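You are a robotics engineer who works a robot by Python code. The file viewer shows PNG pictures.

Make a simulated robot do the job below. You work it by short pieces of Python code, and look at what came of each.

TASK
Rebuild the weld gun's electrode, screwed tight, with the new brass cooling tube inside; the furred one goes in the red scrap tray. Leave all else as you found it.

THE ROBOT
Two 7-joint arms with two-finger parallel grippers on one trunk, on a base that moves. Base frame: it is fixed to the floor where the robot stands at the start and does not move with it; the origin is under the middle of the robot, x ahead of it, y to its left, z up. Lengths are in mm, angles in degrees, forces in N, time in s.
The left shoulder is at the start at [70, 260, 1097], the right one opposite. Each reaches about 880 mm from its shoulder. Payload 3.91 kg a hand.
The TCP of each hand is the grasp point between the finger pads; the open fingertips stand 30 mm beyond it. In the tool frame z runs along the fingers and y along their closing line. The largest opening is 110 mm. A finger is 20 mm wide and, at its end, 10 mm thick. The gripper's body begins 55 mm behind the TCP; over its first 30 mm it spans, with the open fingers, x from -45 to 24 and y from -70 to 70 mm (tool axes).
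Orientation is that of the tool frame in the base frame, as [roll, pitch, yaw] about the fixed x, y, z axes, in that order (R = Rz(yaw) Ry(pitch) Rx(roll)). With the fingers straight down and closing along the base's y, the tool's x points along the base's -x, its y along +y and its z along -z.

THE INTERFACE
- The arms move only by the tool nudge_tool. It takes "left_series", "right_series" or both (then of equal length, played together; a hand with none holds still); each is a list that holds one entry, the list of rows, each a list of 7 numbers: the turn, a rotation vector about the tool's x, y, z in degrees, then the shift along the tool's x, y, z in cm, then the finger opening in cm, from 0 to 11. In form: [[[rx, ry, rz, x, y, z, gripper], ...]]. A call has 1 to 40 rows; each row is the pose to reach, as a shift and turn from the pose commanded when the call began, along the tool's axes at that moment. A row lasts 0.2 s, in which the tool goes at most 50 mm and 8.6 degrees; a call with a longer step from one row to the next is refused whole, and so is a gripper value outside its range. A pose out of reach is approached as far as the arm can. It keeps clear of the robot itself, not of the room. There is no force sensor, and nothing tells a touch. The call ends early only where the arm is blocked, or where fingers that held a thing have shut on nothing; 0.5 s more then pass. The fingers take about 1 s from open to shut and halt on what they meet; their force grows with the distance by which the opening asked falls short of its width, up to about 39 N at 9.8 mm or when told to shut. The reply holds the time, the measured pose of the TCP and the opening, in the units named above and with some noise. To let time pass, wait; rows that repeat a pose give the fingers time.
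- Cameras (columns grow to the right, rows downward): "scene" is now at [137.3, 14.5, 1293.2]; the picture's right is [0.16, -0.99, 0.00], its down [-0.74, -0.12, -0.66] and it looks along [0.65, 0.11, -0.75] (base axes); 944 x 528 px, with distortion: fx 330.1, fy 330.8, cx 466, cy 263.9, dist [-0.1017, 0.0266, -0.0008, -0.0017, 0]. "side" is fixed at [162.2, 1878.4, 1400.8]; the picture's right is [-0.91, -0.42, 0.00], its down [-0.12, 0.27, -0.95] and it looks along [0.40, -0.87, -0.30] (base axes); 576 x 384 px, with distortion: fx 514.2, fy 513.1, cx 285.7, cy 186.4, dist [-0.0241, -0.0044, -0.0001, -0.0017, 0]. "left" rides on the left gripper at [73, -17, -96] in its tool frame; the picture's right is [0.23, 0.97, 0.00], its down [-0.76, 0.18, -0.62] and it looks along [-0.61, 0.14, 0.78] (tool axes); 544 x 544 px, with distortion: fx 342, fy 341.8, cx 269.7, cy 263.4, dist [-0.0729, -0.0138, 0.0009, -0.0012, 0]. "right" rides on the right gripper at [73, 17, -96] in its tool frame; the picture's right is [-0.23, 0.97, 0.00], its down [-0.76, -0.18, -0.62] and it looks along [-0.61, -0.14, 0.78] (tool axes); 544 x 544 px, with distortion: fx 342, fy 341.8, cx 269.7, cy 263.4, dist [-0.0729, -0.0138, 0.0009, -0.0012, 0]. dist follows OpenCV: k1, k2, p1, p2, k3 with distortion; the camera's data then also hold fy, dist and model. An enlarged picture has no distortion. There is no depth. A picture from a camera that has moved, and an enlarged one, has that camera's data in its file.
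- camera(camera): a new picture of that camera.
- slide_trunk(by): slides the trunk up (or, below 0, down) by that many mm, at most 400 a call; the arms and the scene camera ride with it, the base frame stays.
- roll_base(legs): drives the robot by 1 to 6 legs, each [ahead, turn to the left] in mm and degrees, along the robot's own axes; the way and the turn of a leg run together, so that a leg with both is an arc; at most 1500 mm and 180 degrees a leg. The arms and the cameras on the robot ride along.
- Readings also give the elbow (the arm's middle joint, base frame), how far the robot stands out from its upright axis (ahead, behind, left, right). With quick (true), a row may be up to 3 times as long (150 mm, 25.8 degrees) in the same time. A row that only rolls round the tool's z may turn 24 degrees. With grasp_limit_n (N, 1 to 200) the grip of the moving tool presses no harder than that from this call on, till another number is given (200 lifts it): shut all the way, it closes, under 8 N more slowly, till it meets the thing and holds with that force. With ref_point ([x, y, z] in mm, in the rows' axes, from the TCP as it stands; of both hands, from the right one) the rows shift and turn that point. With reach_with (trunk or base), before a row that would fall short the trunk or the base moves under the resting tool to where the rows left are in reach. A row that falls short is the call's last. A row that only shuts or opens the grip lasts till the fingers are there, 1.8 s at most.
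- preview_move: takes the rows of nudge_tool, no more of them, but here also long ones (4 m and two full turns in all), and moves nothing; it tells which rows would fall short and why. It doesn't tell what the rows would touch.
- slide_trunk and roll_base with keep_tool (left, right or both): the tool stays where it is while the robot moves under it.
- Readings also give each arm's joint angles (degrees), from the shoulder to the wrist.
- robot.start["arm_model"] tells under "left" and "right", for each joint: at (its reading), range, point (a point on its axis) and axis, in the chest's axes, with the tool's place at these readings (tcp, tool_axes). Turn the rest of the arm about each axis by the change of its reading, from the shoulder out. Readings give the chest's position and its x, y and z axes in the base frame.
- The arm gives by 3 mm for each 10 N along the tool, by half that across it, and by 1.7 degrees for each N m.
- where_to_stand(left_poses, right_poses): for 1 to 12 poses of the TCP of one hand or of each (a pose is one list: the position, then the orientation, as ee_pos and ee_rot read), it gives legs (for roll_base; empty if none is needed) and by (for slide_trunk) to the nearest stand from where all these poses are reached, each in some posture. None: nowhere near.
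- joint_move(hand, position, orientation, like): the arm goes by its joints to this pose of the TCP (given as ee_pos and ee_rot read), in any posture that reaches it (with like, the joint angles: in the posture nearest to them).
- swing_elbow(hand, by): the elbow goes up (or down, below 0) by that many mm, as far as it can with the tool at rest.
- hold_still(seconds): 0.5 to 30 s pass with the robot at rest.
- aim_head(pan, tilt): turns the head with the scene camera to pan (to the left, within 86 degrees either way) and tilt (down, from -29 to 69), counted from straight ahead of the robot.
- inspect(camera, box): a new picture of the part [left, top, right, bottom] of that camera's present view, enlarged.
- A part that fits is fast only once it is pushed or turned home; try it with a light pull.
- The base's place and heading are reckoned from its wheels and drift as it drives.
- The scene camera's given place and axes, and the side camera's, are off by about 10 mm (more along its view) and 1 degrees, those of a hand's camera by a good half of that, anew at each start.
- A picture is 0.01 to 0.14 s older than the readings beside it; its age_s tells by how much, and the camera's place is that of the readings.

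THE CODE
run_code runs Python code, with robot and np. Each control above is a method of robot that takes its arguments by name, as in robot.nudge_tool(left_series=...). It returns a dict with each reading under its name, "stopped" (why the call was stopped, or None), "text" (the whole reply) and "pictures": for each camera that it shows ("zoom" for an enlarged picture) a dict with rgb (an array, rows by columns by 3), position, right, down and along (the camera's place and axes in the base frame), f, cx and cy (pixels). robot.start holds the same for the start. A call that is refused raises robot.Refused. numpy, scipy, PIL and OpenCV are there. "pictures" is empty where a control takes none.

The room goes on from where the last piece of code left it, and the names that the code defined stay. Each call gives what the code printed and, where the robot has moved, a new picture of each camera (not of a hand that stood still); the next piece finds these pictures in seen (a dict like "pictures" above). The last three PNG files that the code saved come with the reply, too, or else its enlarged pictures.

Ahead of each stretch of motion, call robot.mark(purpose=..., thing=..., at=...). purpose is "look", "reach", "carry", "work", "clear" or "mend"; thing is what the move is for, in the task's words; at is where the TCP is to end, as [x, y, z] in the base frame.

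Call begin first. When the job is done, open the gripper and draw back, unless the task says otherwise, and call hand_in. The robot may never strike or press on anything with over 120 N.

Request:
begin()

```text
The code runs in /workdir/runs/start0.
t: 0.0
left_ee_pos: [494.2, 395.6, 1123.3]
left_ee_rot: [-179.9, 0.0, -179.9]
left_width: 110.2
left_joint angles: [-28.7, 146.7, 36.5, 91.5, -80.0, 46.9, 128.3]
left_elbow: [247.9, 450.8, 1370.0]
right_ee_pos: [373.4, -96.1, 1102.8]
right_ee_rot: [-180.0, 0.0, 180.0]
right_width: 110.3
right_joint angles: [132.1, 17.4, -85.9, 118.2, -83.6, 43.1, -165.1]
right_elbow: [342.0, -343.9, 1345.8]
trunk travel left (down, up): [-607.0, 333.0]
robot x, y, heading: [1.0, -3.8, 0.2]
stands out: [548.0, 284.0, 536.0, 404.0]
chest position: [1.1, 0.5, 1096.8]
chest axes: [[1.0, 0.0, -0.0002], [0.0, 1.0, -0.0001], [0.0002, 0.0001, 1.0]]
head pan, tilt: [9.3, 48.8]
at 0 s; pictures: scene, right, left, side
```

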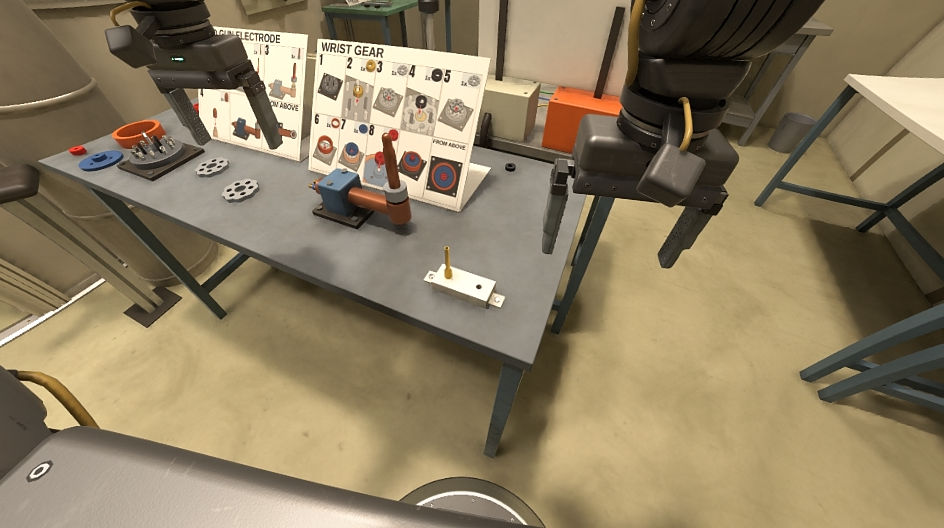

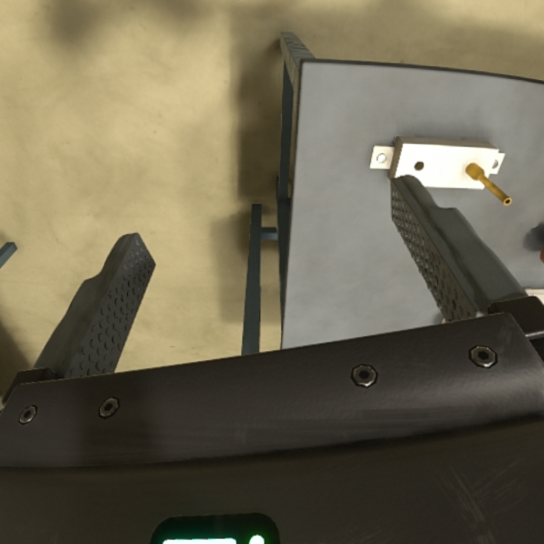

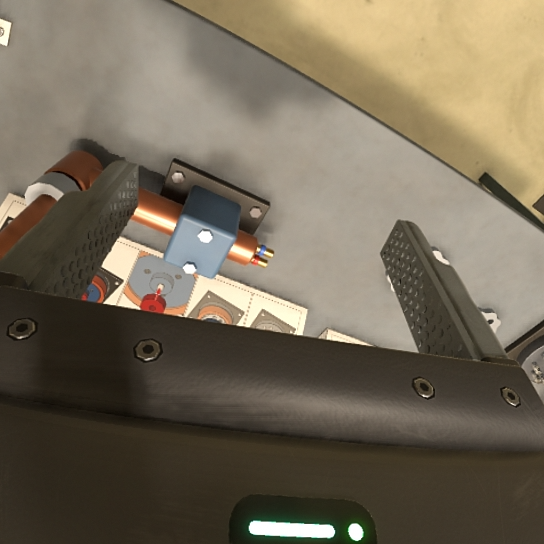

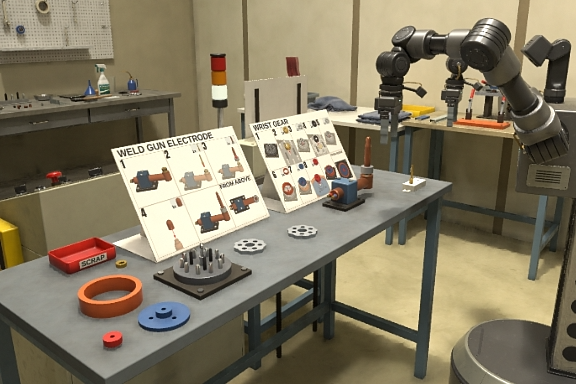

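```python
from PIL import Image
import cv2
def save(p,n): Image.fromarray(p['rgb']).save(n)
r=robot.inspect(camera='side',box=[105,120,280,270]); save(r['pictures']['zoom'],'a.png'); print(r['text'])
r=robot.inspect(camera='scene',box=[295,120,445,245]); save(r['pictures']['zoom'],'b.png'); zb=r['pictures']['zoom']
r=robot.inspect(camera='scene',box=[410,230,520,320]); save(r['pictures']['zoom'],'c.png'); zc=r['pictures']['zoom']
print({k:v for k,v in zb.items() if k!='rgb'}, zb['rgb'].shape)
print(robot.start.keys()); print(robot.start['arm_model'])
```

```text
2.55 times; it has an f, cx and cy of its own
{'position': array([ 137.3,   14.5, 1293.2]), 'right': array([ 1.625e-01, -9.867e-01,  1.000e-04]), 'down': array([-0.7421, -0.1222, -0.659 ]), 'along': array([ 0.6503,  0.107 , -0.7521]), 'f': 1320.6, 'cx': 870.0, 'cy': 598.5, 'age_s': 0.028} (523, 944, 3)
dict_keys(['stopped', 'text', 't', 'left_ee_pos', 'left_ee_rot', 'left_width', 'left_joint angles', 'left_elbow', 'right_ee_pos', 'right_ee_rot', 'right_width', 'right_joint angles', 'right_elbow', 'trunk travel left (down, up)', 'robot x, y, heading', 'stands out', 'chest position', 'chest axes', 'head pan, tilt', 'pictures', 'arm_model'])
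{'left': {'at': [-28.69, 146.68, 36.47, 91.49, -80.0, 46.92, 128.32], 'range': [[-66.0, 170.0], [-23.0, 147.0], [-147.0, 147.0], [2.0, 144.0], [-84.0, 84.0], [-115.0, 115.0], [-172.0, 172.0]], 'point': [[69.8, 187.7, 0.1], [69.8, 260.0, 0.1], [115.4, 322.4, 83.3], [248.3, 452.5, 274.4], [459.1, 350.5, 269.5], [494.2, 395.0, 216.6], [494.1, 395.0, 161.6]], 'axis': [[0.0, -1.0, -0.0001], [0.8773, 0.0001, -0.48], [-0.4011, -0.5493, -0.7331], [0.3095, 0.672, -0.6728], [-0.4234, -0.5361, -0.7303], [-0.7847, 0.6198, -0.0001], [0.0001, 0.0002, 1.0]], 'slides': [False, False, False, False, False, False, False], 'tcp': [494.1, 394.9, 26.6], 'tool_axes': [[-1.0, -0.0002, 0.0001], [-0.0002, 1.0, -0.0002], [-0.0001, -0.0002, -1.0]]}, 'right': {'at': [132.1, 17.37, -85.94, 118.22, -83.65, 43.08, -165.15], 'range': [[-66.0, 170.0], [-23.0, 147.0], [-147.0, 147.0], [2.0, 144.0], [-84.0, 84.0], [-115.0, 115.0], [-172.0, 172.0]], 'point': [[69.8, -187.9, 0.1], [69.8, -260.3, 0.1], [150.2, -294.2, 72.7], [343.1, -343.7, 250.0], [322.8, -110.5, 252.6], [374.0, -96.9, 196.0], [374.0, -96.8, 141.0]], 'axis': [[0.0, -1.0, -0.0001], [0.6705, 0.0001, -0.7419], [0.7081, -0.2986, 0.6399], [-0.6845, -0.0676, 0.7259], [0.7059, 0.187, 0.6831], [-0.2565, 0.9665, 0.0005], [0.0, 0.0005, -1.0]], 'slides': [False, False, False, False, False, False, False], 'tcp': [374.0, -96.8, 6.0], 'tool_axes': [[-1.0, -0.0003, 0.0], [-0.0003, 1.0, 0.0005], [0.0, 0.0005, -1.0]]}}
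at 0 s; pictures: a.png, b.png, c.png
```

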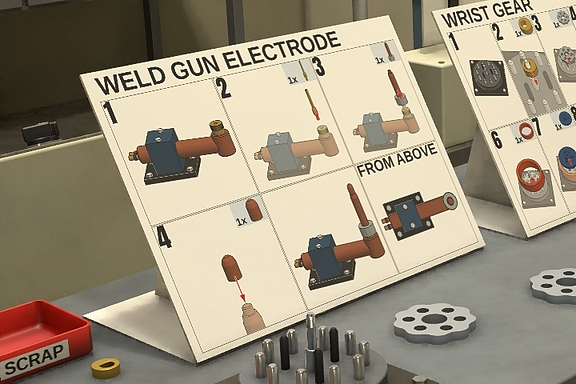

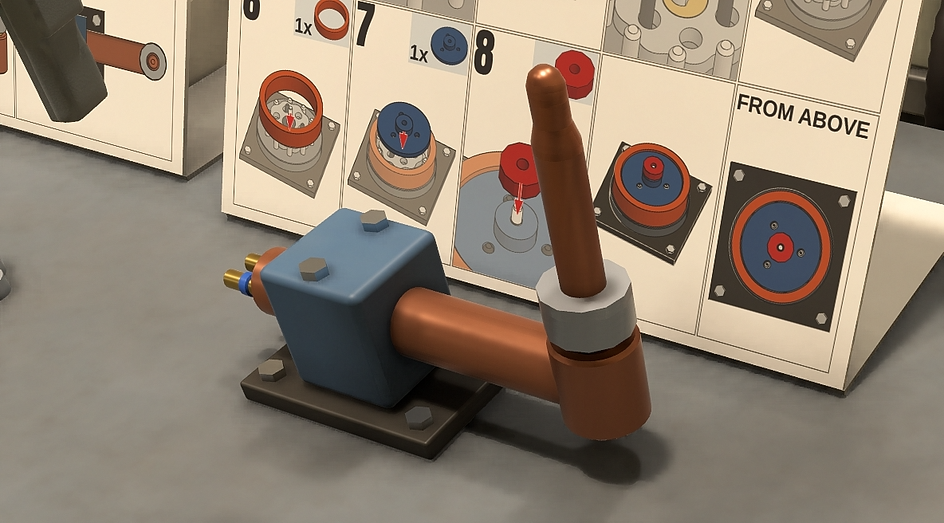

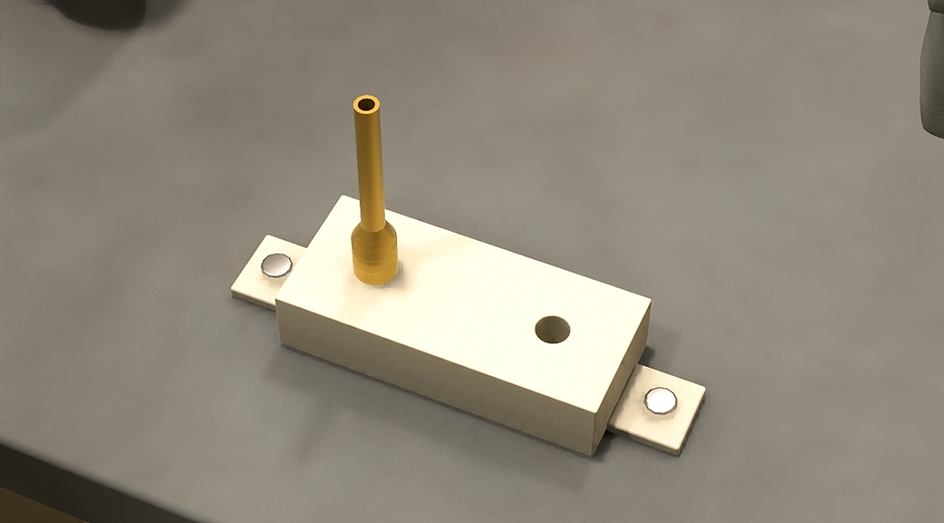

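```python
def insp(cam,box,n=None):
    r=robot.inspect(camera=cam,box=box); p=r['pictures']['zoom']
    if n: save(p,n)
    return p
insp('side',[158,135,248,195],'a.png')
insp('side',[135,185,235,262],'b.png')
insp('scene',[180,20,320,165],'c.png')
```

```text
at 0 s; pictures: a.png, b.png, c.png
```

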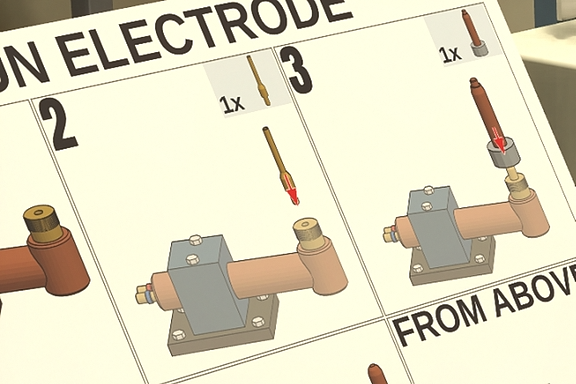

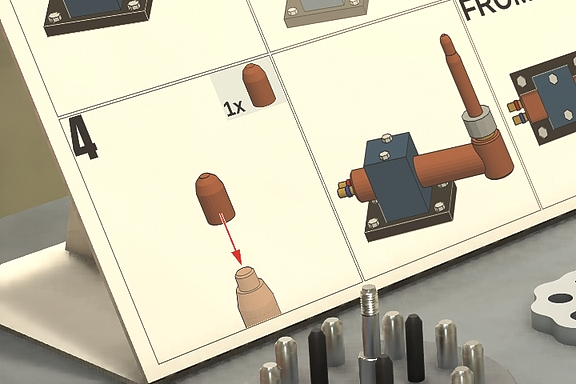

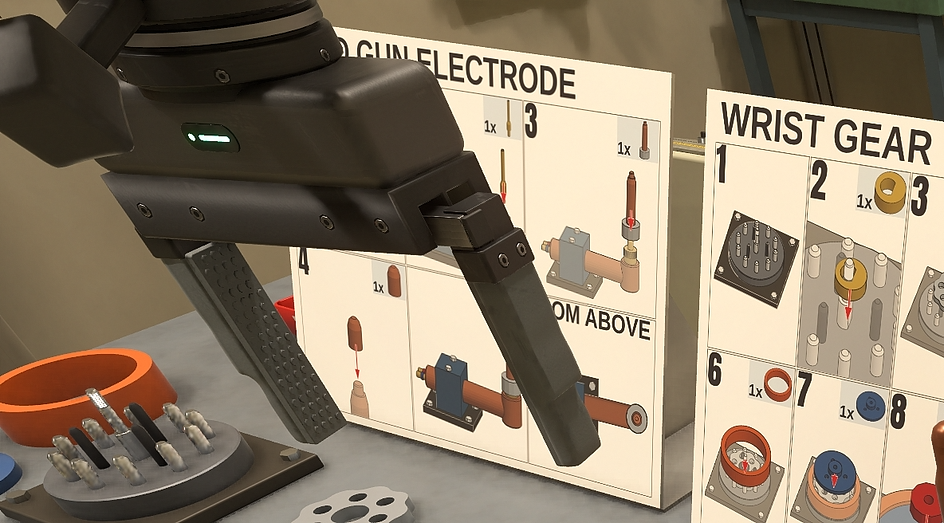

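```python
zs1=insp('side',[320,128,440,213],'a.png')
zs2=insp('side',[35,220,145,290],'b.png')
zl1=insp('left',[0,110,290,330],'c.png')
```

```text
at 0 s; pictures: a.png, b.png, c.png
```

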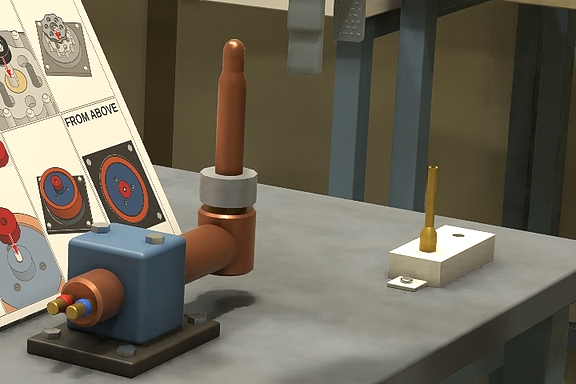

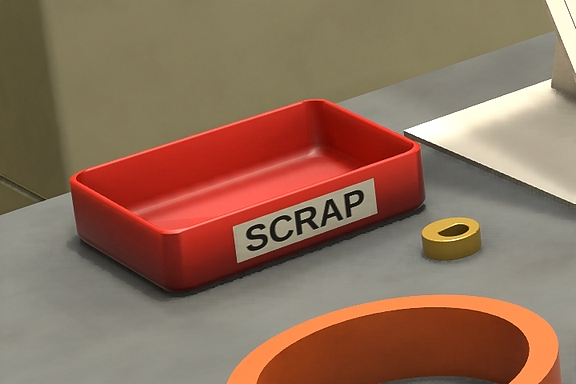

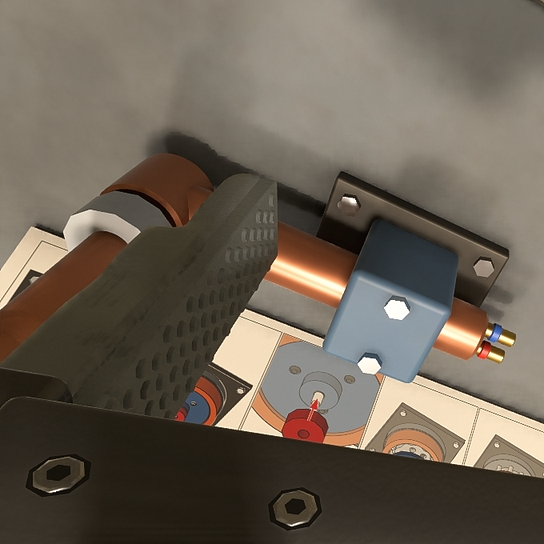

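```python
from scipy.spatial.transform import Rotation as Rot
np.set_printoptions(precision=1,suppress=True)
S=robot.start['pictures']
print({k:v for k,v in S['scene'].items() if k!='rgb'})
def ray(p,u,v):
    fx=p['f']; fy=p.get('fy',fx)
    if 'dist' in p and p['dist'] is not None:
        K=np.array([[fx,0,p['cx']],[0,fy,p['cy']],[0,0,1.]])
        x,y=cv2.undistortPointsIter(np.array([[[u,v]]],float),K,np.array(p['dist'],float),None,None,(3,100,1e-9))[0,0]
    else: x,y=(u-p['cx'])/fx,(v-p['cy'])/fy
    d=x*np.array(p['right'])+y*np.array(p['down'])+np.array(p['along'])
    return np.array(p['position'],float),d/np.linalg.norm(d)
def proj(p,X):
    X=np.atleast_2d(np.array(X,float))-np.array(p['position'])
    c=X@np.array([p['right'],p['down'],p['along']]).T
    fx=p['f']; fy=p.get('fy',fx)
    K=np.array([[fx,0,p['cx']],[0,fy,p['cy']],[0,0,1.]])
    d=np.array(p['dist'],float) if p.get('dist') is not None else np.zeros(5)
    return cv2.projectPoints(c,np.zeros(3),np.zeros(3),K,d)[0].squeeze()
def tri(*obs):
    A=np.zeros((3,3));b=np.zeros(3);rs=[ray(*o) for o in obs]
    for o,d in rs:
        M=np.eye(3)-np.outer(d,d);A+=M;b+=M@o
    X=np.linalg.solve(A,b)
    return X,[round(float(np.linalg.norm(np.cross(X-o,d))),1) for o,d in rs]
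def onz(p,u,v,z):
    o,d=ray(p,u,v); return o+d*(z-o[2])/d[2]
print('cap top',tri((zb,543,68),(zs1,234,40)))
print('bolt A',tri((zb,314,266),(zs1,155,238),(zl1,397,309)))
print('bolt B',tri((zb,373,218),(zs1,102,227),(zl1,369,365)))
print('tube top',tri((zc,367,103),(zs1,433,167),(S['right'],508,201)))
print('hole',tri((zc,552,329),(zs1,458,235),(S['right'],419,166)))
print('tube bottom',tri((zc,376,271),(zs1,428,249),(S['right'],472,169)))
print('nut top',tri((zb,585,285),(zs1,229,174)))
print('stand bolt',tri((zc,276,264),(zs1,406,280),(S['right'],498,163)))
print('base bolt',tri((zb,271,368),(zs1,124,348),(zl1,484,267)))
print('base bolt2',tri((zb,418,416),(zs1,196,320),(zl1,349,203)))
zr1=insp('right',[360,90,540,270],'a.png')
```

```text
{'position': array([ 137.3,   14.5, 1293.2]), 'right': array([ 0.2, -1. ,  0. ]), 'down': array([-0.7, -0.1, -0.7]), 'along': array([ 0.7,  0.1, -0.8]), 'f': 330.1, 'cx': 466.0, 'cy': 263.9, 'fy': 330.8, 'dist': array([-0.1,  0. , -0. , -0. ,  0. ]), 'model': 'radial', 'age_s': 0.028}
cap top (array([ 618.8,  224.9, 1042.8]), [7.1, 7.1])
bolt A (array([629.2, 362.7, 926.5]), [7.2, 6.8, 2.4])
bolt B (array([673.7, 351.1, 926.7]), [8.2, 5.9, 3.7])
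tube top (array([487.4, 100.6, 931.2]), [7.0, 6.5, 0.5])
hole (array([472.8,  44.3, 861.7]), [7.1, 7.5, 2.8])
tube bottom (array([485.7,  99.4, 863.4]), [7.8, 7.5, 1.2])
nut top (array([617.3, 224. , 940.3]), [6.7, 6.7])
stand bolt (array([494. , 135.1, 847.7]), [6.3, 7.1, 1.4])
base bolt (array([631.5, 412. , 857.2]), [7.4, 9.2, 2.2])
base bolt2 (array([606.7, 319.3, 855.6]), [6.2, 8.3, 4.6])
at 0 s; pictures: a.png
```

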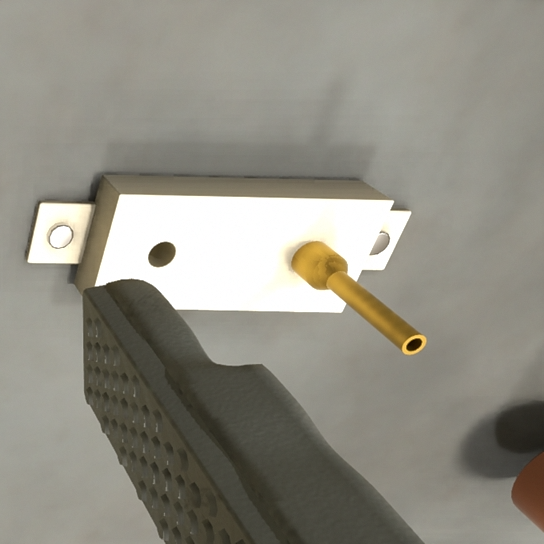

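```python
for nm,uv in dict(a=(72,178),b=(316,99),c=(420,147),d=(175,232)).items(): print('tray rim',nm,onz(zs2,*uv,875))
for nm,uv in dict(a=(80,240),c=(424,208),d=(180,292)).items(): print('tray bot',nm,onz(zs2,*uv,840))
print('corner',tri((S['scene'],532,364),(S['side'],451,183),(S['right'],302,61)))
print('corner L',onz(S['scene'],38,160,840), 'back R', onz(S['scene'],590,170,840))
zf1=insp('scene',[520,170,720,282],'a.png')
zf2=insp('scene',[170,85,310,165],'b.png')
zf3=insp('side',[365,80,470,150],'c.png')
```

```text
tray rim a [1170.  1080.2  875. ]
tray rim b [1136.3  960.2  875. ]
tray rim c [1046.9  984.   875. ]
tray rim d [1080.7 1102.4  875. ]
tray bot a [1176.  1076.2  840. ]
tray bot c [1052.5  980.1  840. ]
tray bot d [1090.6 1095.8  840. ]
corner (array([360.1, -54.4, 837.7]), [7.8, 12.3, 9.7])
corner L [ 718.3 1351.6  840. ] back R [ 887.6 -177.3  840. ]
at 0 s; pictures: a.png, b.png, c.png
```

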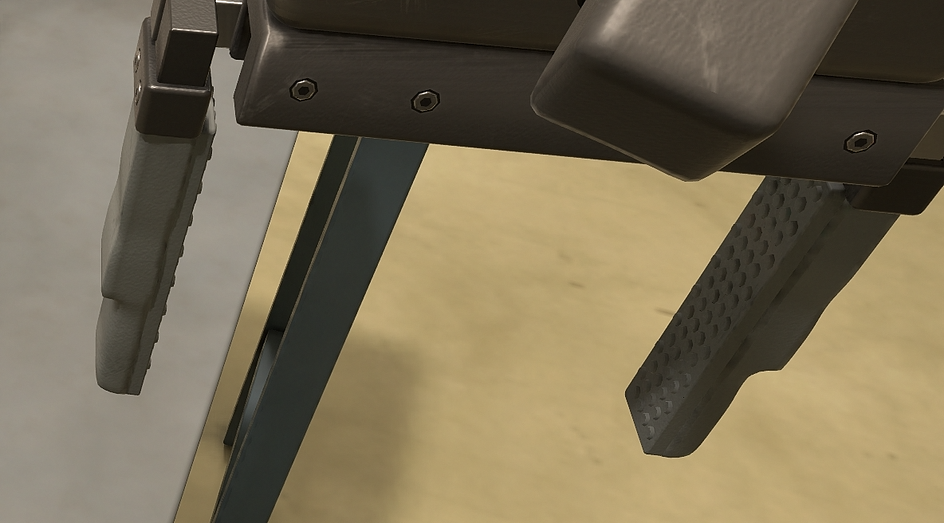

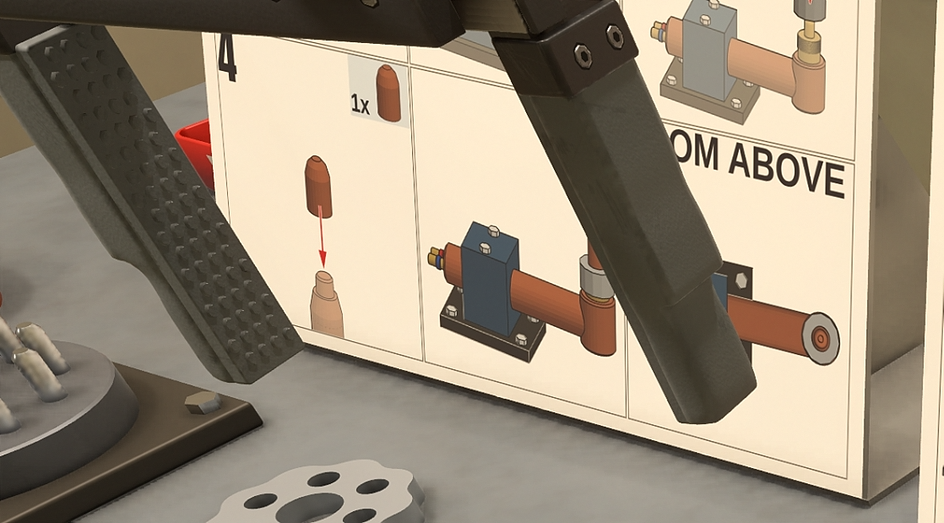

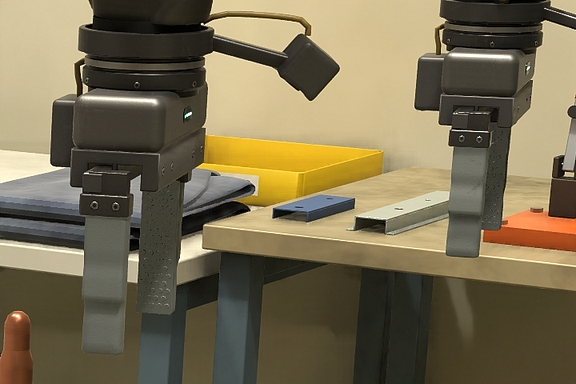

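```python
zra=insp('right',[85,210,185,310]); zrb=insp('right',[360,150,460,250])
zla=insp('left',[75,135,175,235]); zlb=insp('left',[355,195,455,295])
Image.fromarray(np.hstack([zra['rgb'],zrb['rgb']])).save('a.png')
Image.fromarray(np.hstack([zla['rgb'],zlb['rgb']])).save('b.png')
def Rm(rpy): return Rot.from_euler('xyz',rpy,degrees=True).as_matrix()
st=robot.start
for h,(pa,pb) in dict(right=(zra,zrb),left=(zla,zlb)).items():
    R=Rm(st[h+'_ee_rot']);P=np.array(st[h+'_ee_pos'])
    for p,y in((pa,-55),(pb,55)):
        print(h,y,proj(p,[P+R@[x,y,30] for x in(10,-10)]).ravel())
    print(R.T@(pa['position']-P), (R.T@np.array([pa['right'],pa['down'],pa['along']]).T*1000).T)
```

```text
right -55 [313.3  54.  415.9 243.7]
right 55 [226.2  90.  222.8 319. ]
[ 71.5  16.1 -96.6] [[-226.2  974.1    0.2]
 [-762.  -176.9 -622.9]
 [-606.7 -141.   782.3]]
left -55 [333.7 179.9 337.6 409.5]
left 55 [229.9 147.4 127.1 335.7]
[ 71.6 -16.5 -95. ] [[ 226.6  974.    -2.8]
 [-762.   175.5 -623.3]
 [-606.6  143.3  782.1]]
at 0 s; pictures: a.png, b.png
```

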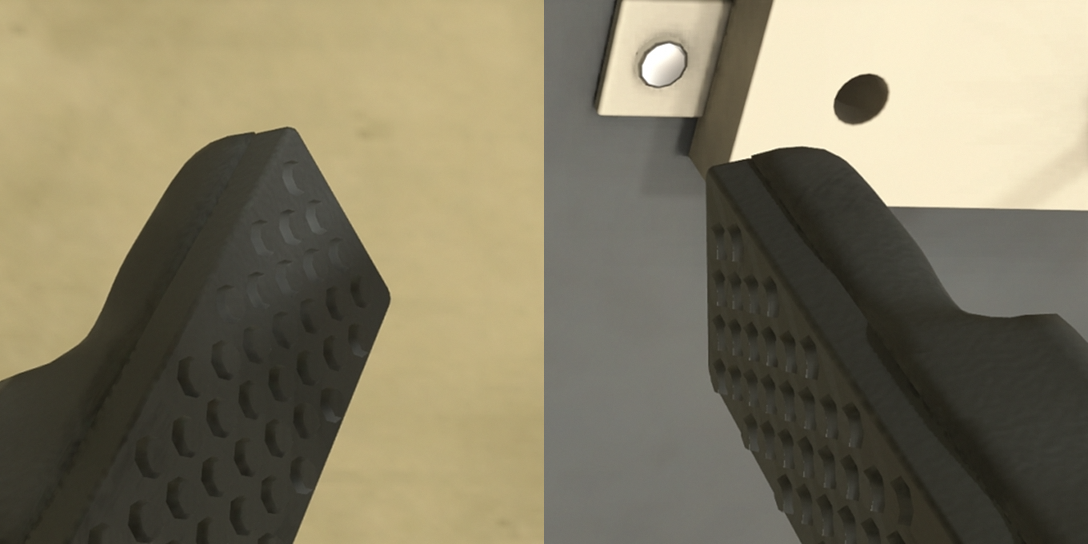

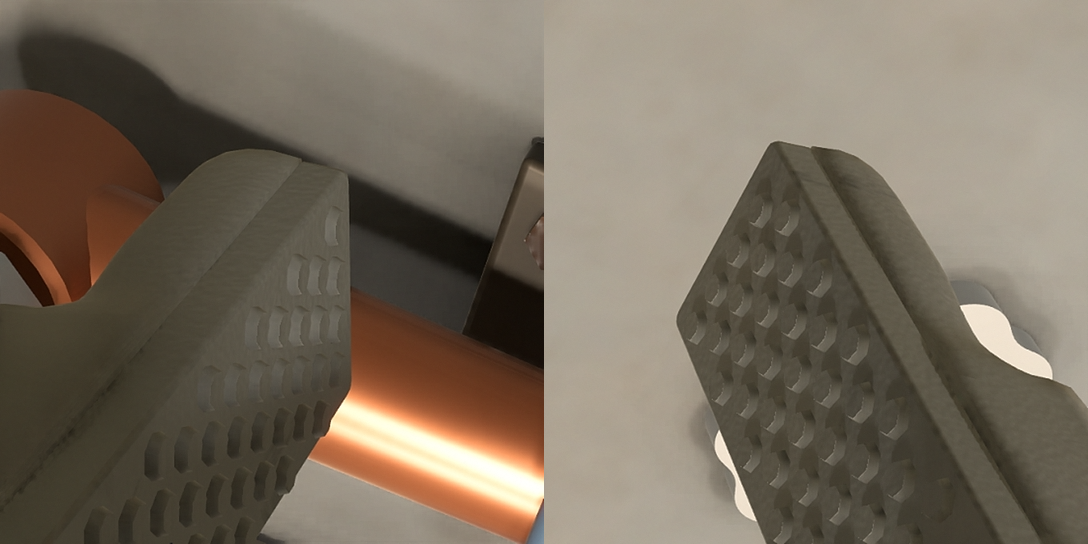

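```python
zL=insp('scene',[30,95,270,229],'a.png')
zs3=insp('side',[70,225,330,384],'b.png')
zs4=insp('side',[225,100,400,217],'c.png')
r=robot.camera(camera='left'); print(r['text']); print(r.keys())
for i in range(4):
    r=robot.camera(camera='left'); print(r['pictures']['left']['position'], r.get('left_ee_pos'))
```

```text
taken
dict_keys(['stopped', 'text', 'taken', 'pictures'])
[ 422.6  379.1 1218.3] None
[ 422.6  379.1 1218.3] None
[ 422.6  379.1 1218.3] None
[ 422.6  379.1 1218.3] None
at 0 s; pictures: a.png, b.png, c.png
```

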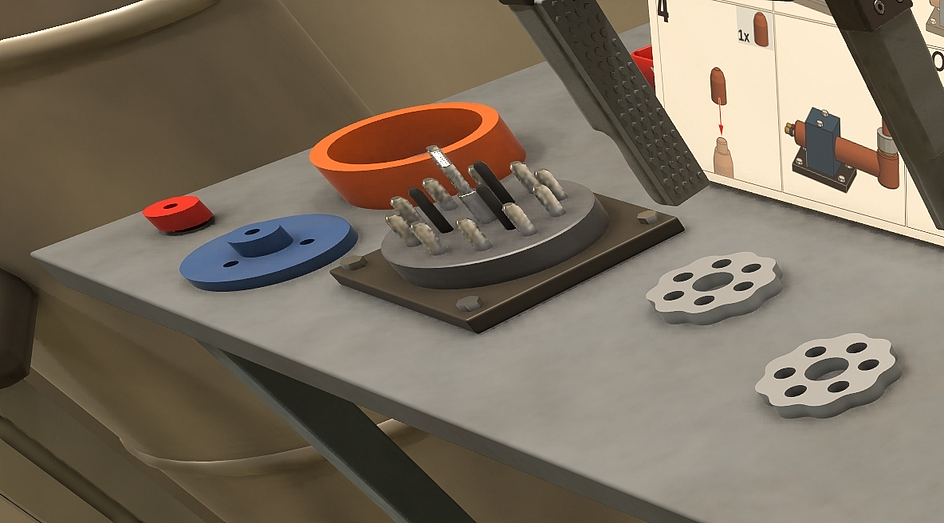

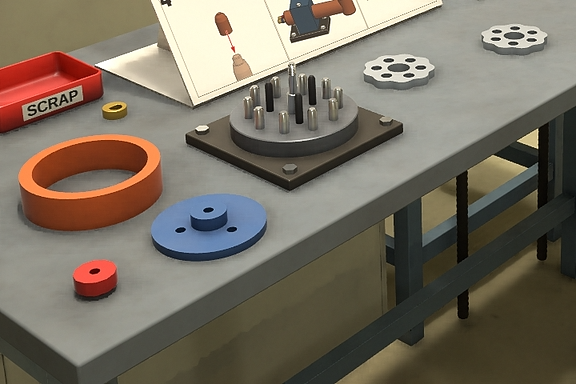

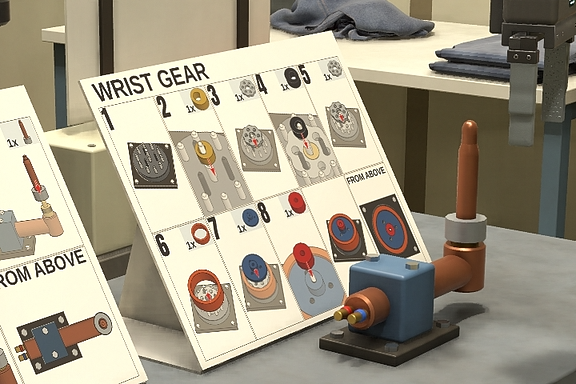

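```python
zB=insp('scene',[230,25,570,216],'a.png')
zs5=insp('side',[400,130,576,384],'b.png')
zl2=insp('left',[0,0,544,400],'c.png')
```

```text
at 0 s; pictures: a.png, b.png, c.png
```

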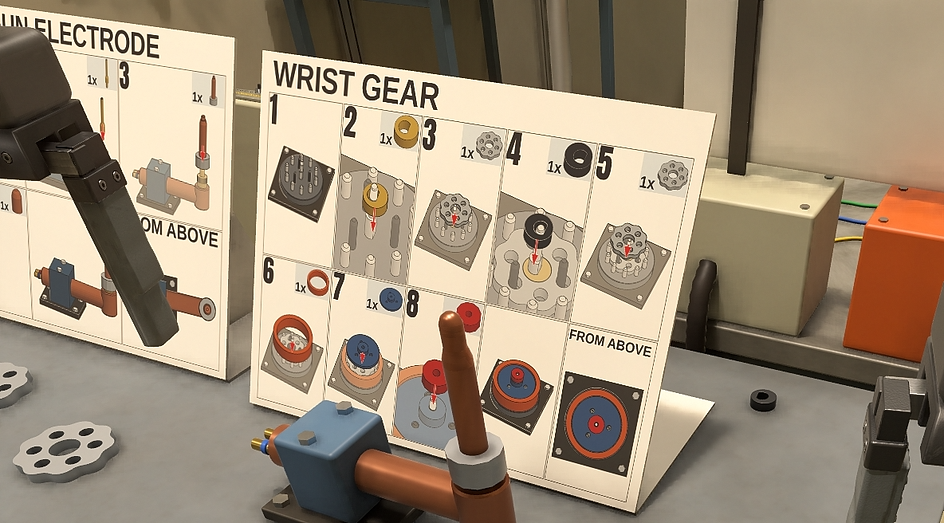

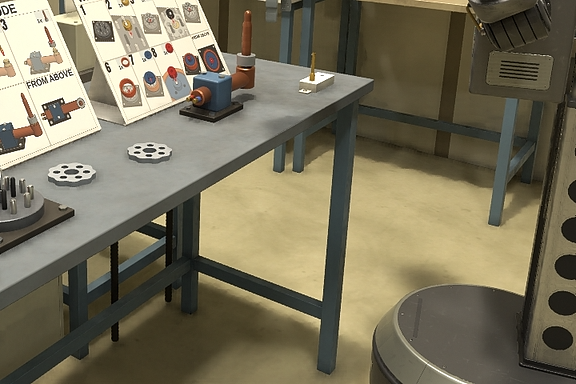

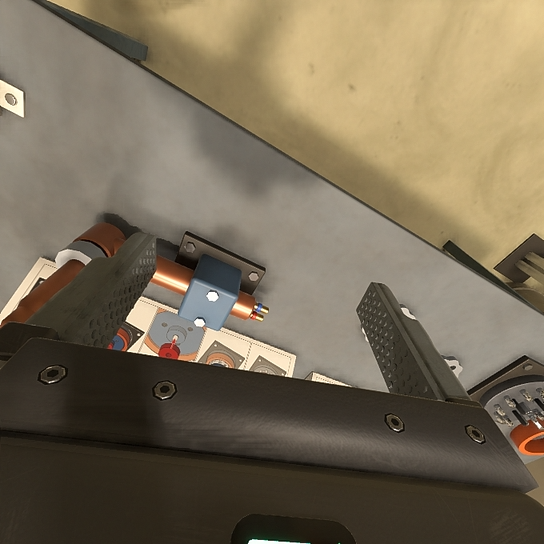

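```python
from scipy.optimize import least_squares
zs0=insp('side',[105,120,280,270])
CAM=['scene','side','left','right']
def corr(p,e):
    q=dict(p); A=np.array([p['right'],p['down'],p['along']]).T
    U,_,Vt=np.linalg.svd(A); A=U@Vt
    q['position']=np.array(p['position'])+A@e[:3]
    B=A@Rot.from_rotvec(np.radians(e[3:6])).as_matrix()
    q['right'],q['down'],q['along']=B.T
    return q
OBS={
'cap':[('scene',zb,543,71),('side',zs1,234,41)],
'boltA':[('scene',zb,314,266),('side',zs1,155,238),('left',zl1,397,309)],
'boltB':[('scene',zb,373,218),('side',zs1,102,226),('left',zl1,369,365)],
'tubetop':[('scene',zc,367,104),('side',zs1,433,167),('right',zr1,414,344)],
'hole':[('scene',zc,552,329),('side',zs1,458,235),('right',zr1,162,254)],
'sbolt':[('scene',zc,276,264),('side',zs1,406,279),('left',zl2,11,99)],
'sbolt2':[('scene',zc,661,400),('right',zr1,60,237)],
'sc1':[('scene',zc,276,298),('right',zr1,394,200),('side',zs1,441,261)],
'sc2':[('scene',zc,595,413),('right',zr1,119,194),('side',zs1,495,233)],
'sc3':[('scene',zc,343,195),('right',zr1,343,312),('side',zs1,388,251)],
'bb1':[('scene',zb,271,368),('side',zs1,124,347),('left',zl1,484,268)],
'bb2':[('scene',zb,418,415),('side',zs1,196,319),('left',zl1,349,204)],
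'red':[('scene',zL,171,206),('side',zs3,95,271)],
'blue':[('scene',zL,252,231),('side',zs3,208,210)],
'g1':[('scene',zL,713,281),('side',zs3,400,68)],
'g2':[('scene',zL,826,369),('side',zs3,515,35)],
'wb1':[('scene',zL,353,261),('side',zs3,290,167)],
'wb2':[('scene',zL,469,302),('side',zs3,387,122)],
'cornL':[('scene',zL,31,254),('side',zs3,76,366)],
'cornR':[('scene',S['scene'],532,364),('side',zs5,374,80),('right',S['right'],302,61)],
'B2tl':[('scene',zB,263,51),('side',zs4,78,81)],
'B2tr':[('scene',zB,716,113),('side',zs4,332,31)],
'B2bl':[('scene',zB,249,402),('side',zs4,203,369),('left',S['left'],307,308)],
'B1tr':[('scene',zB,235,38),('side',zs4,23,85)],
'B1br':[('scene',zB,226,378),('side',zs0,485,247),('left',S['left'],326,330)],
'pin':[('scene',zL,433,149),('side',zs3,292,65)],
}
def tcp_from_cam(p,h):
    # tool pose from the given hand camera pose (nominal mount)
    A=np.array([p['right'],p['down'],p['along']]).T
    U,_,Vt=np.linalg.svd(A); A=U@Vt
    R=A@MOUNT[h][1].T
    return np.array(p['position'])-R@MOUNT[h][0],R
PL=np.array([494.9,395.6,1123.0]);PR=np.array([374.5,-96.4,1102.7]);RD=np.diag([-1.,1,-1])
KN=[('right',zra,294,126,PR+RD@[10,-55,30]),('right',zra,392,297,PR+RD@[-10,-55,30]),('right',zrb,163,166,PR+RD@[10,55,30]),('right',zrb,165,372,PR+RD@[-10,55,30]),
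('left',zla,349,172,PL+RD@[10,-55,30]),('left',zla,351,390,PL+RD@[-10,-55,30]),('left',zlb,229,139,PL+RD@[10,55,30]),('left',zlb,131,321,PL+RD@[-10,55,30]),
('scene',zf1,646,455,PR+RD@[10,-55,30]),('scene',zf1,624,394,PR+RD@[-10,-55,30]),('scene',zf1,140,394,PR+RD@[10,55,30]),
('scene',zf2,249,384,PL+RD@[10,55,30]),('scene',zf2,305,346,PL+RD@[-10,55,30]),('scene',zf2,677,421,PL+RD@[10,-55,30]),
('side',zf3,173,314,PL+RD@[10,-55,30]),('side',zf3,137,313,PL+RD@[-10,-55,30]),('side',zf3,501,230,PR+RD@[10,-55,30]),('side',zf3,463,256,PR+RD@[0,62,30]),('side',zf3,102,352,PL+RD@[0,62,30])]
def angres(p,u,v,X):
    o,d=ray(p,u,v); w=X-o; L=np.linalg.norm(w)
    e=w-d*(w@d); return np.array([e@p['right'],e@p['down'],e@p['along']]),L
def bundle(OBS,KN):
    names=list(OBS); X0=np.array([tri(*[o[1:] for o in OBS[n]])[0] for n in names])
    def f(x):
        E={c:x[6*i:6*i+6] for i,c in enumerate(CAM)}; X=x[24:].reshape(-1,3); r=[]
        for c in CAM:
            s=1 if c in('scene','side') else .6
            r+=list(E[c]/(np.array([7,7,12,.8,.8,.8])*s))
        for n,P in zip(names,X):
            for c,p,u,v in OBS[n]:
                e,L=angres(corr(p,E[c]),u,v,P); r+=list(e/np.hypot(.35,1.2*L/p['f']))
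        for c,p,u,v,P in KN:
            e,L=angres(corr(p,E[c]),u,v,P); r+=list(e/np.hypot(.5,1.5*L/p['f']))
        return np.array(r)
    s=least_squares(f,np.r_[np.zeros(24),X0.ravel()],loss='soft_l1')
    E={c:s.x[6*i:6*i+6] for i,c in enumerate(CAM)}
    return E,dict(zip(names,s.x[24:].reshape(-1,3))),s
E,PT,s=bundle(OBS,KN)
np.set_printoptions(precision=2)
print(s.cost,E)
for n in PT: print(n,PT[n],tri(*[(corr(p,E[c]),u,v) for c,p,u,v in OBS[n]])[1])
print([round(float(np.linalg.norm(angres(corr(p,E[c]),u,v,P)[0])),1) for c,p,u,v,P in KN])
```

```text
19.53368127901375 {'scene': array([  3.94,  -5.79, -22.47,   0.33,   0.14,   0.09]), 'side': array([ 2.96, -1.1 , -7.39,  0.35,  0.42,  0.09]), 'left': array([-0.08,  1.57, -0.9 , -0.03, -0.2 , -0.15]), 'right': array([ 2.55, -4.15, -3.17, -0.14,  0.21,  0.5 ])}
cap [ 606.32  218.   1060.02] [0.6, 0.6]
boltA [619.55 359.83 943.69] [0.5, 0.6, 0.3]
boltB [663.11 348.17 944.32] [0.1, 0.6, 0.6]
tubetop [475.07  94.71 948.61] [0.1, 0.0, 0.1]
hole [460.59  40.89 880.36] [0.1, 0.0, 0.1]
sbolt [483.88 128.4  864.62] [0.5, 0.9, 1.1]
sbolt2 [452.26   7.77 864.62] [0.1, 0.1]
sc1 [458.82 121.23 880.73] [0.1, 0.2, 0.1]
sc2 [433.62  25.09 880.6 ] [0.4, 0.3, 0.4]
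sc3 [501.64 110.61 880.22] [0.6, 0.4, 0.7]
bb1 [622.74 408.13 874.44] [1.0, 1.4, 0.5]
bb2 [598.37 317.24 873.28] [0.8, 0.5, 0.5]
red [ 774.29 1277.83  874.81] [0.2, 0.2]
blue [ 745.28 1166.8   878.94] [0.0, 0.0]
g1 [752.12 793.28 868.4 ] [0.7, 0.7]
g2 [666.54 643.21 869.04] [0.1, 0.1]
wb1 [ 726.77 1063.68  874.87] [0.4, 0.4]
wb2 [692.   934.56 873.37] [1.0, 1.0]
cornL [ 719.8  1359.73  857.65] [0.6, 0.6]
cornR [347.34 -55.16 857.12] [1.1, 0.2, 1.0]
B2tl [ 920.74  480.14 1121.8 ] [0.2, 0.2]
B2tr [ 812.15   72.08 1122.49] [0.4, 0.4]
B2bl [771.97 517.42 863.61] [0.5, 0.9, 1.1]
B1tr [ 955.52  524.41 1122.46] [0.4, 0.4]
B1br [809.8  562.25 862.49] [1.5, 2.6, 2.1]
pin [774.63 982.34 941.68] [0.3, 0.3]
[0.5, 0.4, 0.5, 0.4, 0.5, 0.3, 0.2, 0.4, 0.4, 0.8, 1.0, 0.1, 0.7, 1.0, 0.4, 1.0, 0.5, 0.2, 0.8]
at 0 s; pictures: 030_zoom.png
```

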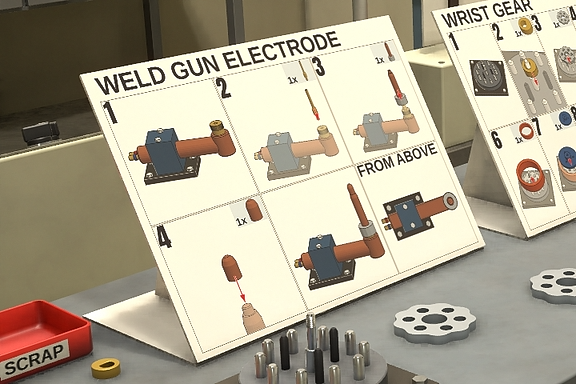

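```python
C=lambda c,p: corr(p,E[c])
ZT=859
q=C('side',zs2)
bot={nm:onz(q,*uv,ZT) for nm,uv in dict(a=(78,238),c=(425,206),d=(180,292)).items()}; print(bot)
def zat(p,u,v,xy):
    o,d=ray(p,u,v); t=((np.array(xy[:2])-o[:2])@d[:2])/(d[:2]@d[:2]); return o+t*d
print('rim z',zat(q,175,232,bot['d']),zat(q,420,147,bot['c']))
rim=np.array([onz(q,*uv,ZT+35) for uv in [(68,178),(318,97),(424,147),(173,235)]]); print(rim,rim.mean(0))
eu=PT['cornL']-PT['cornR'];eu[2]=0;eu/=np.linalg.norm(eu);ew=np.array([eu[1],-eu[0],0]);O=PT['cornR']*[1,1,0]
uw=lambda X:np.array([(X-O)@eu,(X-O)@ew,X[2]])
print('heading',np.degrees(np.arctan2(ew[1],ew[0])))
q0=C('side',zs0)
PT['B1tl']=onz(q0,80,74,1122);PT['B1bl']=onz(q0,196,362,862);PT['B1back']=onz(q0,82,315,860);PT['tray']=rim.mean(0)
for n in ['B1tl','B1bl','B1back','B1tr','B2tr','B2bl','tray','cap','tubetop','pin']: print(n,PT[n],uw(PT[n]))
print([uw(x) for x in rim], 'robot',uw(np.zeros(3)))
print('tray corner in scene',tri((C('scene',zf2),175,133),(q,173,235)))
q=C('side',zs1);G=PT['cap']
for nm,uv in dict(top=(234,39),capbot=(233,72),shtop=(233,84),nuttopL=(200,173),nuttopR=(257,175),nutbotL=(200,200),bodytopL=(198,210),bodyR=(255,212),shL=(217,130),shR=(245,130),capL=(223,60),capR=(245,60)).items(): print(nm,zat(q,*uv,G))
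q=C('scene',zb)
for nm,uv in dict(nutL=(536,290),nutR=(632,281),shL=(556,283),shR=(606,278),shL2=(534,160),shR2=(586,154)).items(): print(nm,zat(q,*uv,G))
q=C('scene',zc)
for nm,uv in dict(L=(353,104),R=(380,104),cL=(351,240),cR=(397,238),ctop=(372,222),bL=(354,270),bR=(399,268)).items(): print(nm,zat(q,*uv,PT['tubetop']))
print(np.linalg.norm(onz(q,534,329,880.4)-onz(q,571,329,880.4)))
q=C('side',zs5); print('chest bottom',zat(q,470,92,[100,200]),'base',onz(q,372,350,250))
```

```text
{'a': array([1151.54, 1082.37,  859.  ]), 'c': array([1028.38,  987.47,  859.  ]), 'd': array([1064.68, 1103.89,  859.  ])}
rim z [1063.86 1102.95  888.23] [1028.01  987.11  889.71]
[[1143.53 1089.47  894.  ]
 [1109.98  967.63  894.  ]
 [1019.02  993.8   894.  ]
 [1052.14 1114.3   894.  ]] [1081.17 1041.3   894.  ]
heading -14.748095428028364
B1tl [1067.12  926.39 1122.  ] [1132.45  446.19 1122.  ]
B1bl [918.77 967.9  862.  ] [1134.82  292.16  862.  ]
B1back [1102.1   921.48  860.  ] [1136.6   481.27  860.  ]
B1tr [ 955.52  524.41 1122.46] [ 715.3   440.6  1122.46]
B2tr [ 812.15   72.08 1122.49] [ 241.38  417.1  1122.49]
B2bl [771.97 517.42 863.61] [661.81 264.87 863.61]
tray [1081.17 1041.3   894.  ] [1247.15  430.52  894.  ]
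cap [ 606.32  218.   1060.02] [ 330.1   180.91 1060.02]
tubetop [475.07  94.71 948.61] [177.45  85.36 948.61]
pin [774.63 982.34 941.68] [1112.1   149.09  941.68]
[array([1309.61,  478.57,  894.  ]), array([1183.24,  477.14,  894.  ]), array([1185.39,  382.51,  894.  ]), array([1310.35,  383.86,  894.  ])] robot [ -35.08 -349.94    0.  ]
tray corner in scene (array([1063.83, 1104.53,  888.22]), [0.8, 0.8])
top [ 606.71  218.11 1062.32]
capbot [ 606.29  217.99 1037.17]
shtop [ 605.87  217.88 1027.98]
nuttopL [626.66 223.76 957.95]
nuttopR [585.25 212.6  958.22]
nutbotL [625.78 223.5  936.64]
bodytopL [626.91 223.84 928.65]
bodyR [585.3  212.61 929.04]
shL [615.8  220.62 992.03]
shR [595.61 215.18 992.86]
capL [ 613.84  220.07 1046.08]
capR [ 598.12  215.83 1046.65]
nutL [596.91 237.34 960.02]
nutR [614.14 197.88 957.41]
shL [601.19 229.04 961.75]
shR [610.23 208.56 960.52]
shL2 [ 601.87  227.65 1022.46]
shR2 [ 610.5   207.86 1022.15]
L [474.14  98.3  949.05]
R [475.86  91.34 948.46]
cL [473.27 101.43 893.45]
cR [476.47  88.57 893.05]
ctop [474.92  95.3  900.64]
bL [473.33 101.22 879.81]
bR [476.5   88.41 879.43]
10.557330899089795
chest bottom [129.74 199.52 926.25] base [266.22 189.66 250.  ]
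at 0 s; pictures: none, as the robot has not moved
```

```python
AM=robot.start['arm_model']
def fk(h,qd):
    m=AM[h];R=np.eye(3);t=np.zeros(3);pts=[]
    for a,p,q0,q in zip(m['axis'],m['point'],m['at'],qd):
        a=np.array(a);a=a/np.linalg.norm(a);p=np.array(p)
        pts.append(R@p+t)
        th=np.radians(q-q0);K=np.array([[0,-a[2],a[1]],[a[2],0,-a[0]],[-a[1],a[0],0]])
        Rj=np.eye(3)+np.sin(th)*K+(1-np.cos(th))*K@K
        t=t+R@(p-Rj@p);R=R@Rj
    return R@np.array(m['tcp'])+t,R@np.array(m['tool_axes']).T,np.array(pts)
def ik(h,P,R,q0,w=0.02,zonly=False,mar=3):
    rg=np.array(AM[h]['range']);lo,hi=rg[:,0]+mar,rg[:,1]-mar
    q0=np.clip(q0,lo+.01,hi-.01)
    def f(q):
        p,r,_=fk(h,q)
        e=(r[:,2]-R[:,2]) if zonly else Rot.from_matrix(r@R.T).as_rotvec()
        return np.r_[p-P,300*e,w*(q-q0)]
    s=least_squares(f,q0,bounds=(lo,hi),max_nfev=60)
    return s.x,np.linalg.norm(s.fun[:6])
W=lambda u,w,z:O+u*eu+w*ew+[0,0,z]
TH=np.degrees(np.arctan2(ew[1],ew[0]))
Rz=lambda a:Rot.from_euler('z',a,degrees=True).as_matrix()
rng=np.random.default_rng(0)
# max horizontal reach, fingers down
for dz in(-100,-160,-220):
  for ang in(-30,0,45,90):
    q=np.array(AM['left']['at']);best=0
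    for d in range(500,760,20):
        P=np.array([70+d*np.cos(np.radians(ang)),260+d*np.sin(np.radians(ang)),dz])
        q2,e=ik('left',P,RD,q,zonly=True)
        if e<1: best=d;q=q2
    print(dz,ang,best,q.round(),fk('left',q)[2][3].round())
```

```text
-100 -30 0 [-29. 147.  36.  91. -80.  47. 128.] [248. 452. 274.]
-100 0 0 [-29. 147.  36.  91. -80.  47. 128.] [248. 452. 274.]
-100 45 660 [-63. 141. -11.  29. -40.  80. 128.] [343. 502. 105.]
-100 90 680 [ -8. 105. -81.  17. -19.  88. 128.] [ 84. 633.  69.]
-160 -30 0 [-29. 147.  36.  91. -80.  47. 128.] [248. 452. 274.]
-160 0 0 [-29. 147.  36.  91. -80.  47. 128.] [248. 452. 274.]
-160 45 660 [-63. 138.  -7.  38. -32.  69. 128.] [334. 514. 100.]
-160 90 680 [ -8. 103. -77.  23. -24.  79. 128.] [ 84. 635.  55.]
-220 -30 0 [-29. 147.  36.  91. -80.  47. 128.] [248. 452. 274.]
-220 0 0 [-29. 147.  36.  91. -80.  47. 128.] [248. 452. 274.]
-220 45 640 [-63. 135.   1.  49. -37.  55. 128.] [322. 528.  94.]
-220 90 680 [ -6.  99. -78.  26. -20.  72. 128.] [ 80. 638.  30.]
at 0 s; pictures: none, as the robot has not moved
```

```python
import time
def ikall(h,P,R,n=12,zonly=False,mar=3):
    rg=np.array(AM[h]['range']);out=[]
    for i in range(n):
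        q,e=ik(h,P,R,rng.uniform(rg[:,0],rg[:,1]),w=0.003,zonly=zonly,mar=mar)
        if e<1: out.append(q)
    return out
t=time.time()
for ang in(-40,-20,0,20):
    for d in(480,560,640):
        P=np.array([70+d*np.cos(np.radians(ang)),260+d*np.sin(np.radians(ang)),-150])
        o=ikall('left',P,RD,zonly=True)
        print(ang,d,len(o),[list(q[:6].round().astype(int).tolist()) for q in o[:5]])
print(time.time()-t)
```

```text
-40 480 3 [[112, -6, -95, 95, -81, 21], [112, -6, -95, 95, -81, 21], [112, -6, -95, 95, -81, 21]]
-40 560 1 [[125, -20, -124, 77, -50, 42]]
-40 640 0 []
-20 480 4 [[112, 13, -102, 95, -81, 21], [113, 13, -103, 95, -80, 21], [122, 10, -119, 98, -62, 28], [132, 3, -138, 101, -39, 34]]
-20 560 4 [[111, 2, -109, 68, -81, 27], [117, 0, -121, 72, -68, 35], [111, 2, -109, 68, -81, 27], [121, -1, -130, 75, -58, 39]]
-20 640 1 [[88, -15, 20, 10, -72, -112]]
0 480 2 [[127, 25, -134, 99, -59, 29], [120, 29, -119, 97, -74, 24]]
0 560 8 [[115, -19, 123, 70, 76, 30], [113, 20, -117, 68, -81, 27], [113, 20, -117, 68, -81, 27], [123, 15, -144, 76, -53, 41], [118, 18, -131, 72, -68, 35]]
0 640 5 [[88, -5, -21, 9, 72, -112], [90, 6, 15, 5, -72, -105], [90, -6, -15, 5, 72, -105], [90, 6, 15, 5, -72, -105], [88, 5, 21, 10, -72, -112]]
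20 480 6 [[120, -10, 116, 98, 66, 27], [124, 48, -123, 95, -81, 21], [124, 48, -123, 95, -81, 21], [-48, 136, 39, 98, -68, 26], [129, 46, -134, 97, -73, 24]]
20 560 8 [[117, 38, -127, 68, -81, 27], [122, 2, 133, 77, 53, 41], [124, 35, -144, 73, -66, 36], [-58, 144, 41, 71, -71, 33], [122, 36, -137, 71, -72, 32]]
20 640 4 [[87, 25, 22, 10, -72, -112], [88, 15, -20, 9, 72, -112], [87, 25, 22, 10, -72, -112], [90, 14, -15, 5, 72, -105]]
4.808000326156616
at 0 s; pictures: none, as the robot has not moved
```

```python
def margin(h,q,n=6):
    rg=np.array(AM[h]['range'])[:n];return float(np.min(np.minimum(q[:n]-rg[:,0],rg[:,1]-q[:n])))
def ikm(h,P,R,q0=(120,5,-125,85,-55,35,0),zonly=True):
    rg=np.array(AM[h]['range']);lo,hi=rg[:,0],rg[:,1]
    def f(q):
        p,r,_=fk(h,q)
        e=(r[:,2]-R[:,2]) if zonly else Rot.from_matrix(r@R.T).as_rotvec()
        m=np.minimum(q-lo,hi-q)[:6]
        return np.r_[p-P,300*e,2*np.exp(-m/15),0.0005*(q[6]-q0[6])]
    s=least_squares(f,np.clip(np.array(q0,float),lo+.1,hi-.1),bounds=(lo,hi),max_nfev=50)
    return s.x,np.linalg.norm(s.fun[:6])
def tiltR(yaw,tilt): # fingers lean toward heading 'yaw'; camera on the near side
    return Rz(yaw)@Rot.from_euler('y',-tilt,degrees=True).as_matrix()@RD
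def stand(u,w,phi,dz,tilt=0,show=False):
    B=W(u,w,1097+dz);Rb=Rz(TH+phi);out=[]
    poses=[('right',W(330,181,1015),RD),('right',W(330,181,1125),RD),('left',W(330,181,1010),tiltR(TH-65,tilt)),('left',W(330,181,1080),tiltR(TH-65,tilt)),('left',W(177,85,940),tiltR(TH-75,tilt)),('left',W(177,85,1020),tiltR(TH-75,tilt)),('left',W(1250,425,925),tiltR(TH+10,40))]
    for h,P,R in poses:
        q,e=ikm(h,Rb.T@(P-B),Rb.T@R)
        out.append(round(margin(h,q)) if e<1.5 else -round(e))
        if show: print(h,q.round(),round(e,1),uw(B+Rb@fk(h,q)[2][3]).round())
    return out
t=time.time()
for dz in(0,80):
  for u,w in((480,-250),(520,-250),(520,-220)):
    for phi in(-25,-35):
        print(dz,u,w,phi,stand(u,w,phi,dz),stand(u,w,phi,dz,30)[2:6])
print(time.time()-t)
```

```text
0 480 -250 -25 [15, 13, 28, 27, 3, 3, 9] [15, 20, 15, 17]
0 480 -250 -35 [4, 2, 26, 25, 14, 14, 30] [5, 10, 23, 25]
0 520 -250 -25 [20, 17, 22, 22, -15, -17, 34] [22, 26, 11, 13]
0 520 -250 -35 [8, 5, 27, 25, 8, 8, 14] [12, 17, 19, 21]
0 520 -220 -25 [22, 21, 22, 22, -21, -20, 24] [18, 23, 8, 10]
0 520 -220 -35 [12, 10, 28, 27, 6, 7, 30] [9, 14, 16, 18]
80 480 -250 -25 [15, 15, 27, 28, 2, 3, 28] [13, 14, 14, 15]
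80 480 -250 -35 [4, 4, 24, 26, 13, 14, 16] [3, 5, 21, 23]
80 520 -250 -25 [19, 19, 22, 22, -16, -15, 46] [20, 21, 11, 11]
80 520 -250 -35 [8, 8, 27, 27, 8, 8, 34] [10, 11, 18, 19]
80 520 -220 -25 [22, 23, 21, 22, -23, -21, 32] [16, 18, 7, 8]
80 520 -220 -35 [11, 12, 28, 29, 6, 6, 32] [7, 8, 15, 16]
5.82394552230835
at 0 s; pictures: none, as the robot has not moved
```

```python
rpy=lambda R:Rot.from_matrix(R).as_euler('xyz',degrees=True)
def check(u,w,phi,tilt):
    B=W(u,w,0);Rb=Rz(TH+phi)
    f=lambda P,R:[*map(float,Rb.T@(P-B)),*map(float,rpy(Rb.T@R))]
    Lp=[f(W(330,181,1010),tiltR(TH-65,tilt)),f(W(330,181,1080),tiltR(TH-65,tilt)),f(W(177,85,940),tiltR(TH-65,tilt)),f(W(177,85,1040),tiltR(TH-65,tilt)),f(W(1250,425,925),tiltR(TH+10,40)),f(W(1250,300,1020),tiltR(TH+10,30))]
    Rp=[f(W(330,181,1015),tiltR(TH,0)),f(W(330,181,1125),tiltR(TH,0))]
    r=robot.where_to_stand(left_poses=Lp,right_poses=Rp)
    return r['text'].replace('\n',' | ')
for a in[(490,-230,-30,0),(490,-230,-30,20),(480,-240,-30,0),(470,-230,-28,0),(500,-240,-30,0),(500,-240,-27,20)]:
    print(a,stand(*a[:3],0,a[3]),check(*a))
```

```text
(490, -230, -30, 0) [13, 12, 29, 27, 6, 6, 15] legs: [[0.0, -45.0], [-106.1, 0.0], [0.0, 30.0]] | by: 200.0
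(490, -230, -30, 20) [13, 12, 16, 21, 14, 16, 15] legs: [[0.0, -63.4], [-167.7, 0.0], [0.0, 48.4]] | by: 200.0
(480, -240, -30, 0) [11, 9, 28, 26, 8, 8, 32] legs: [[0.0, -90.0], [-150.0, 0.0], [0.0, 75.0]] | by: 200.0
(470, -230, -28, 0) [13, 12, 29, 27, 6, 7, 32] legs: [[0.0, -45.0], [-106.1, 0.0], [0.0, 30.0]] | by: 200.0
(500, -240, -30, 0) [13, 11, 28, 27, 5, 5, 25] legs: [[0.0, -90.0], [-75.0, 0.0], [0.0, 75.0]] | by: 200.0
(500, -240, -27, 20) [16, 15, 22, 27, 11, 13, 29] legs: [[0.0, -63.4], [-167.7, 0.0], [0.0, 48.4]] | by: 100.0
at 0 s; pictures: scene, side
```

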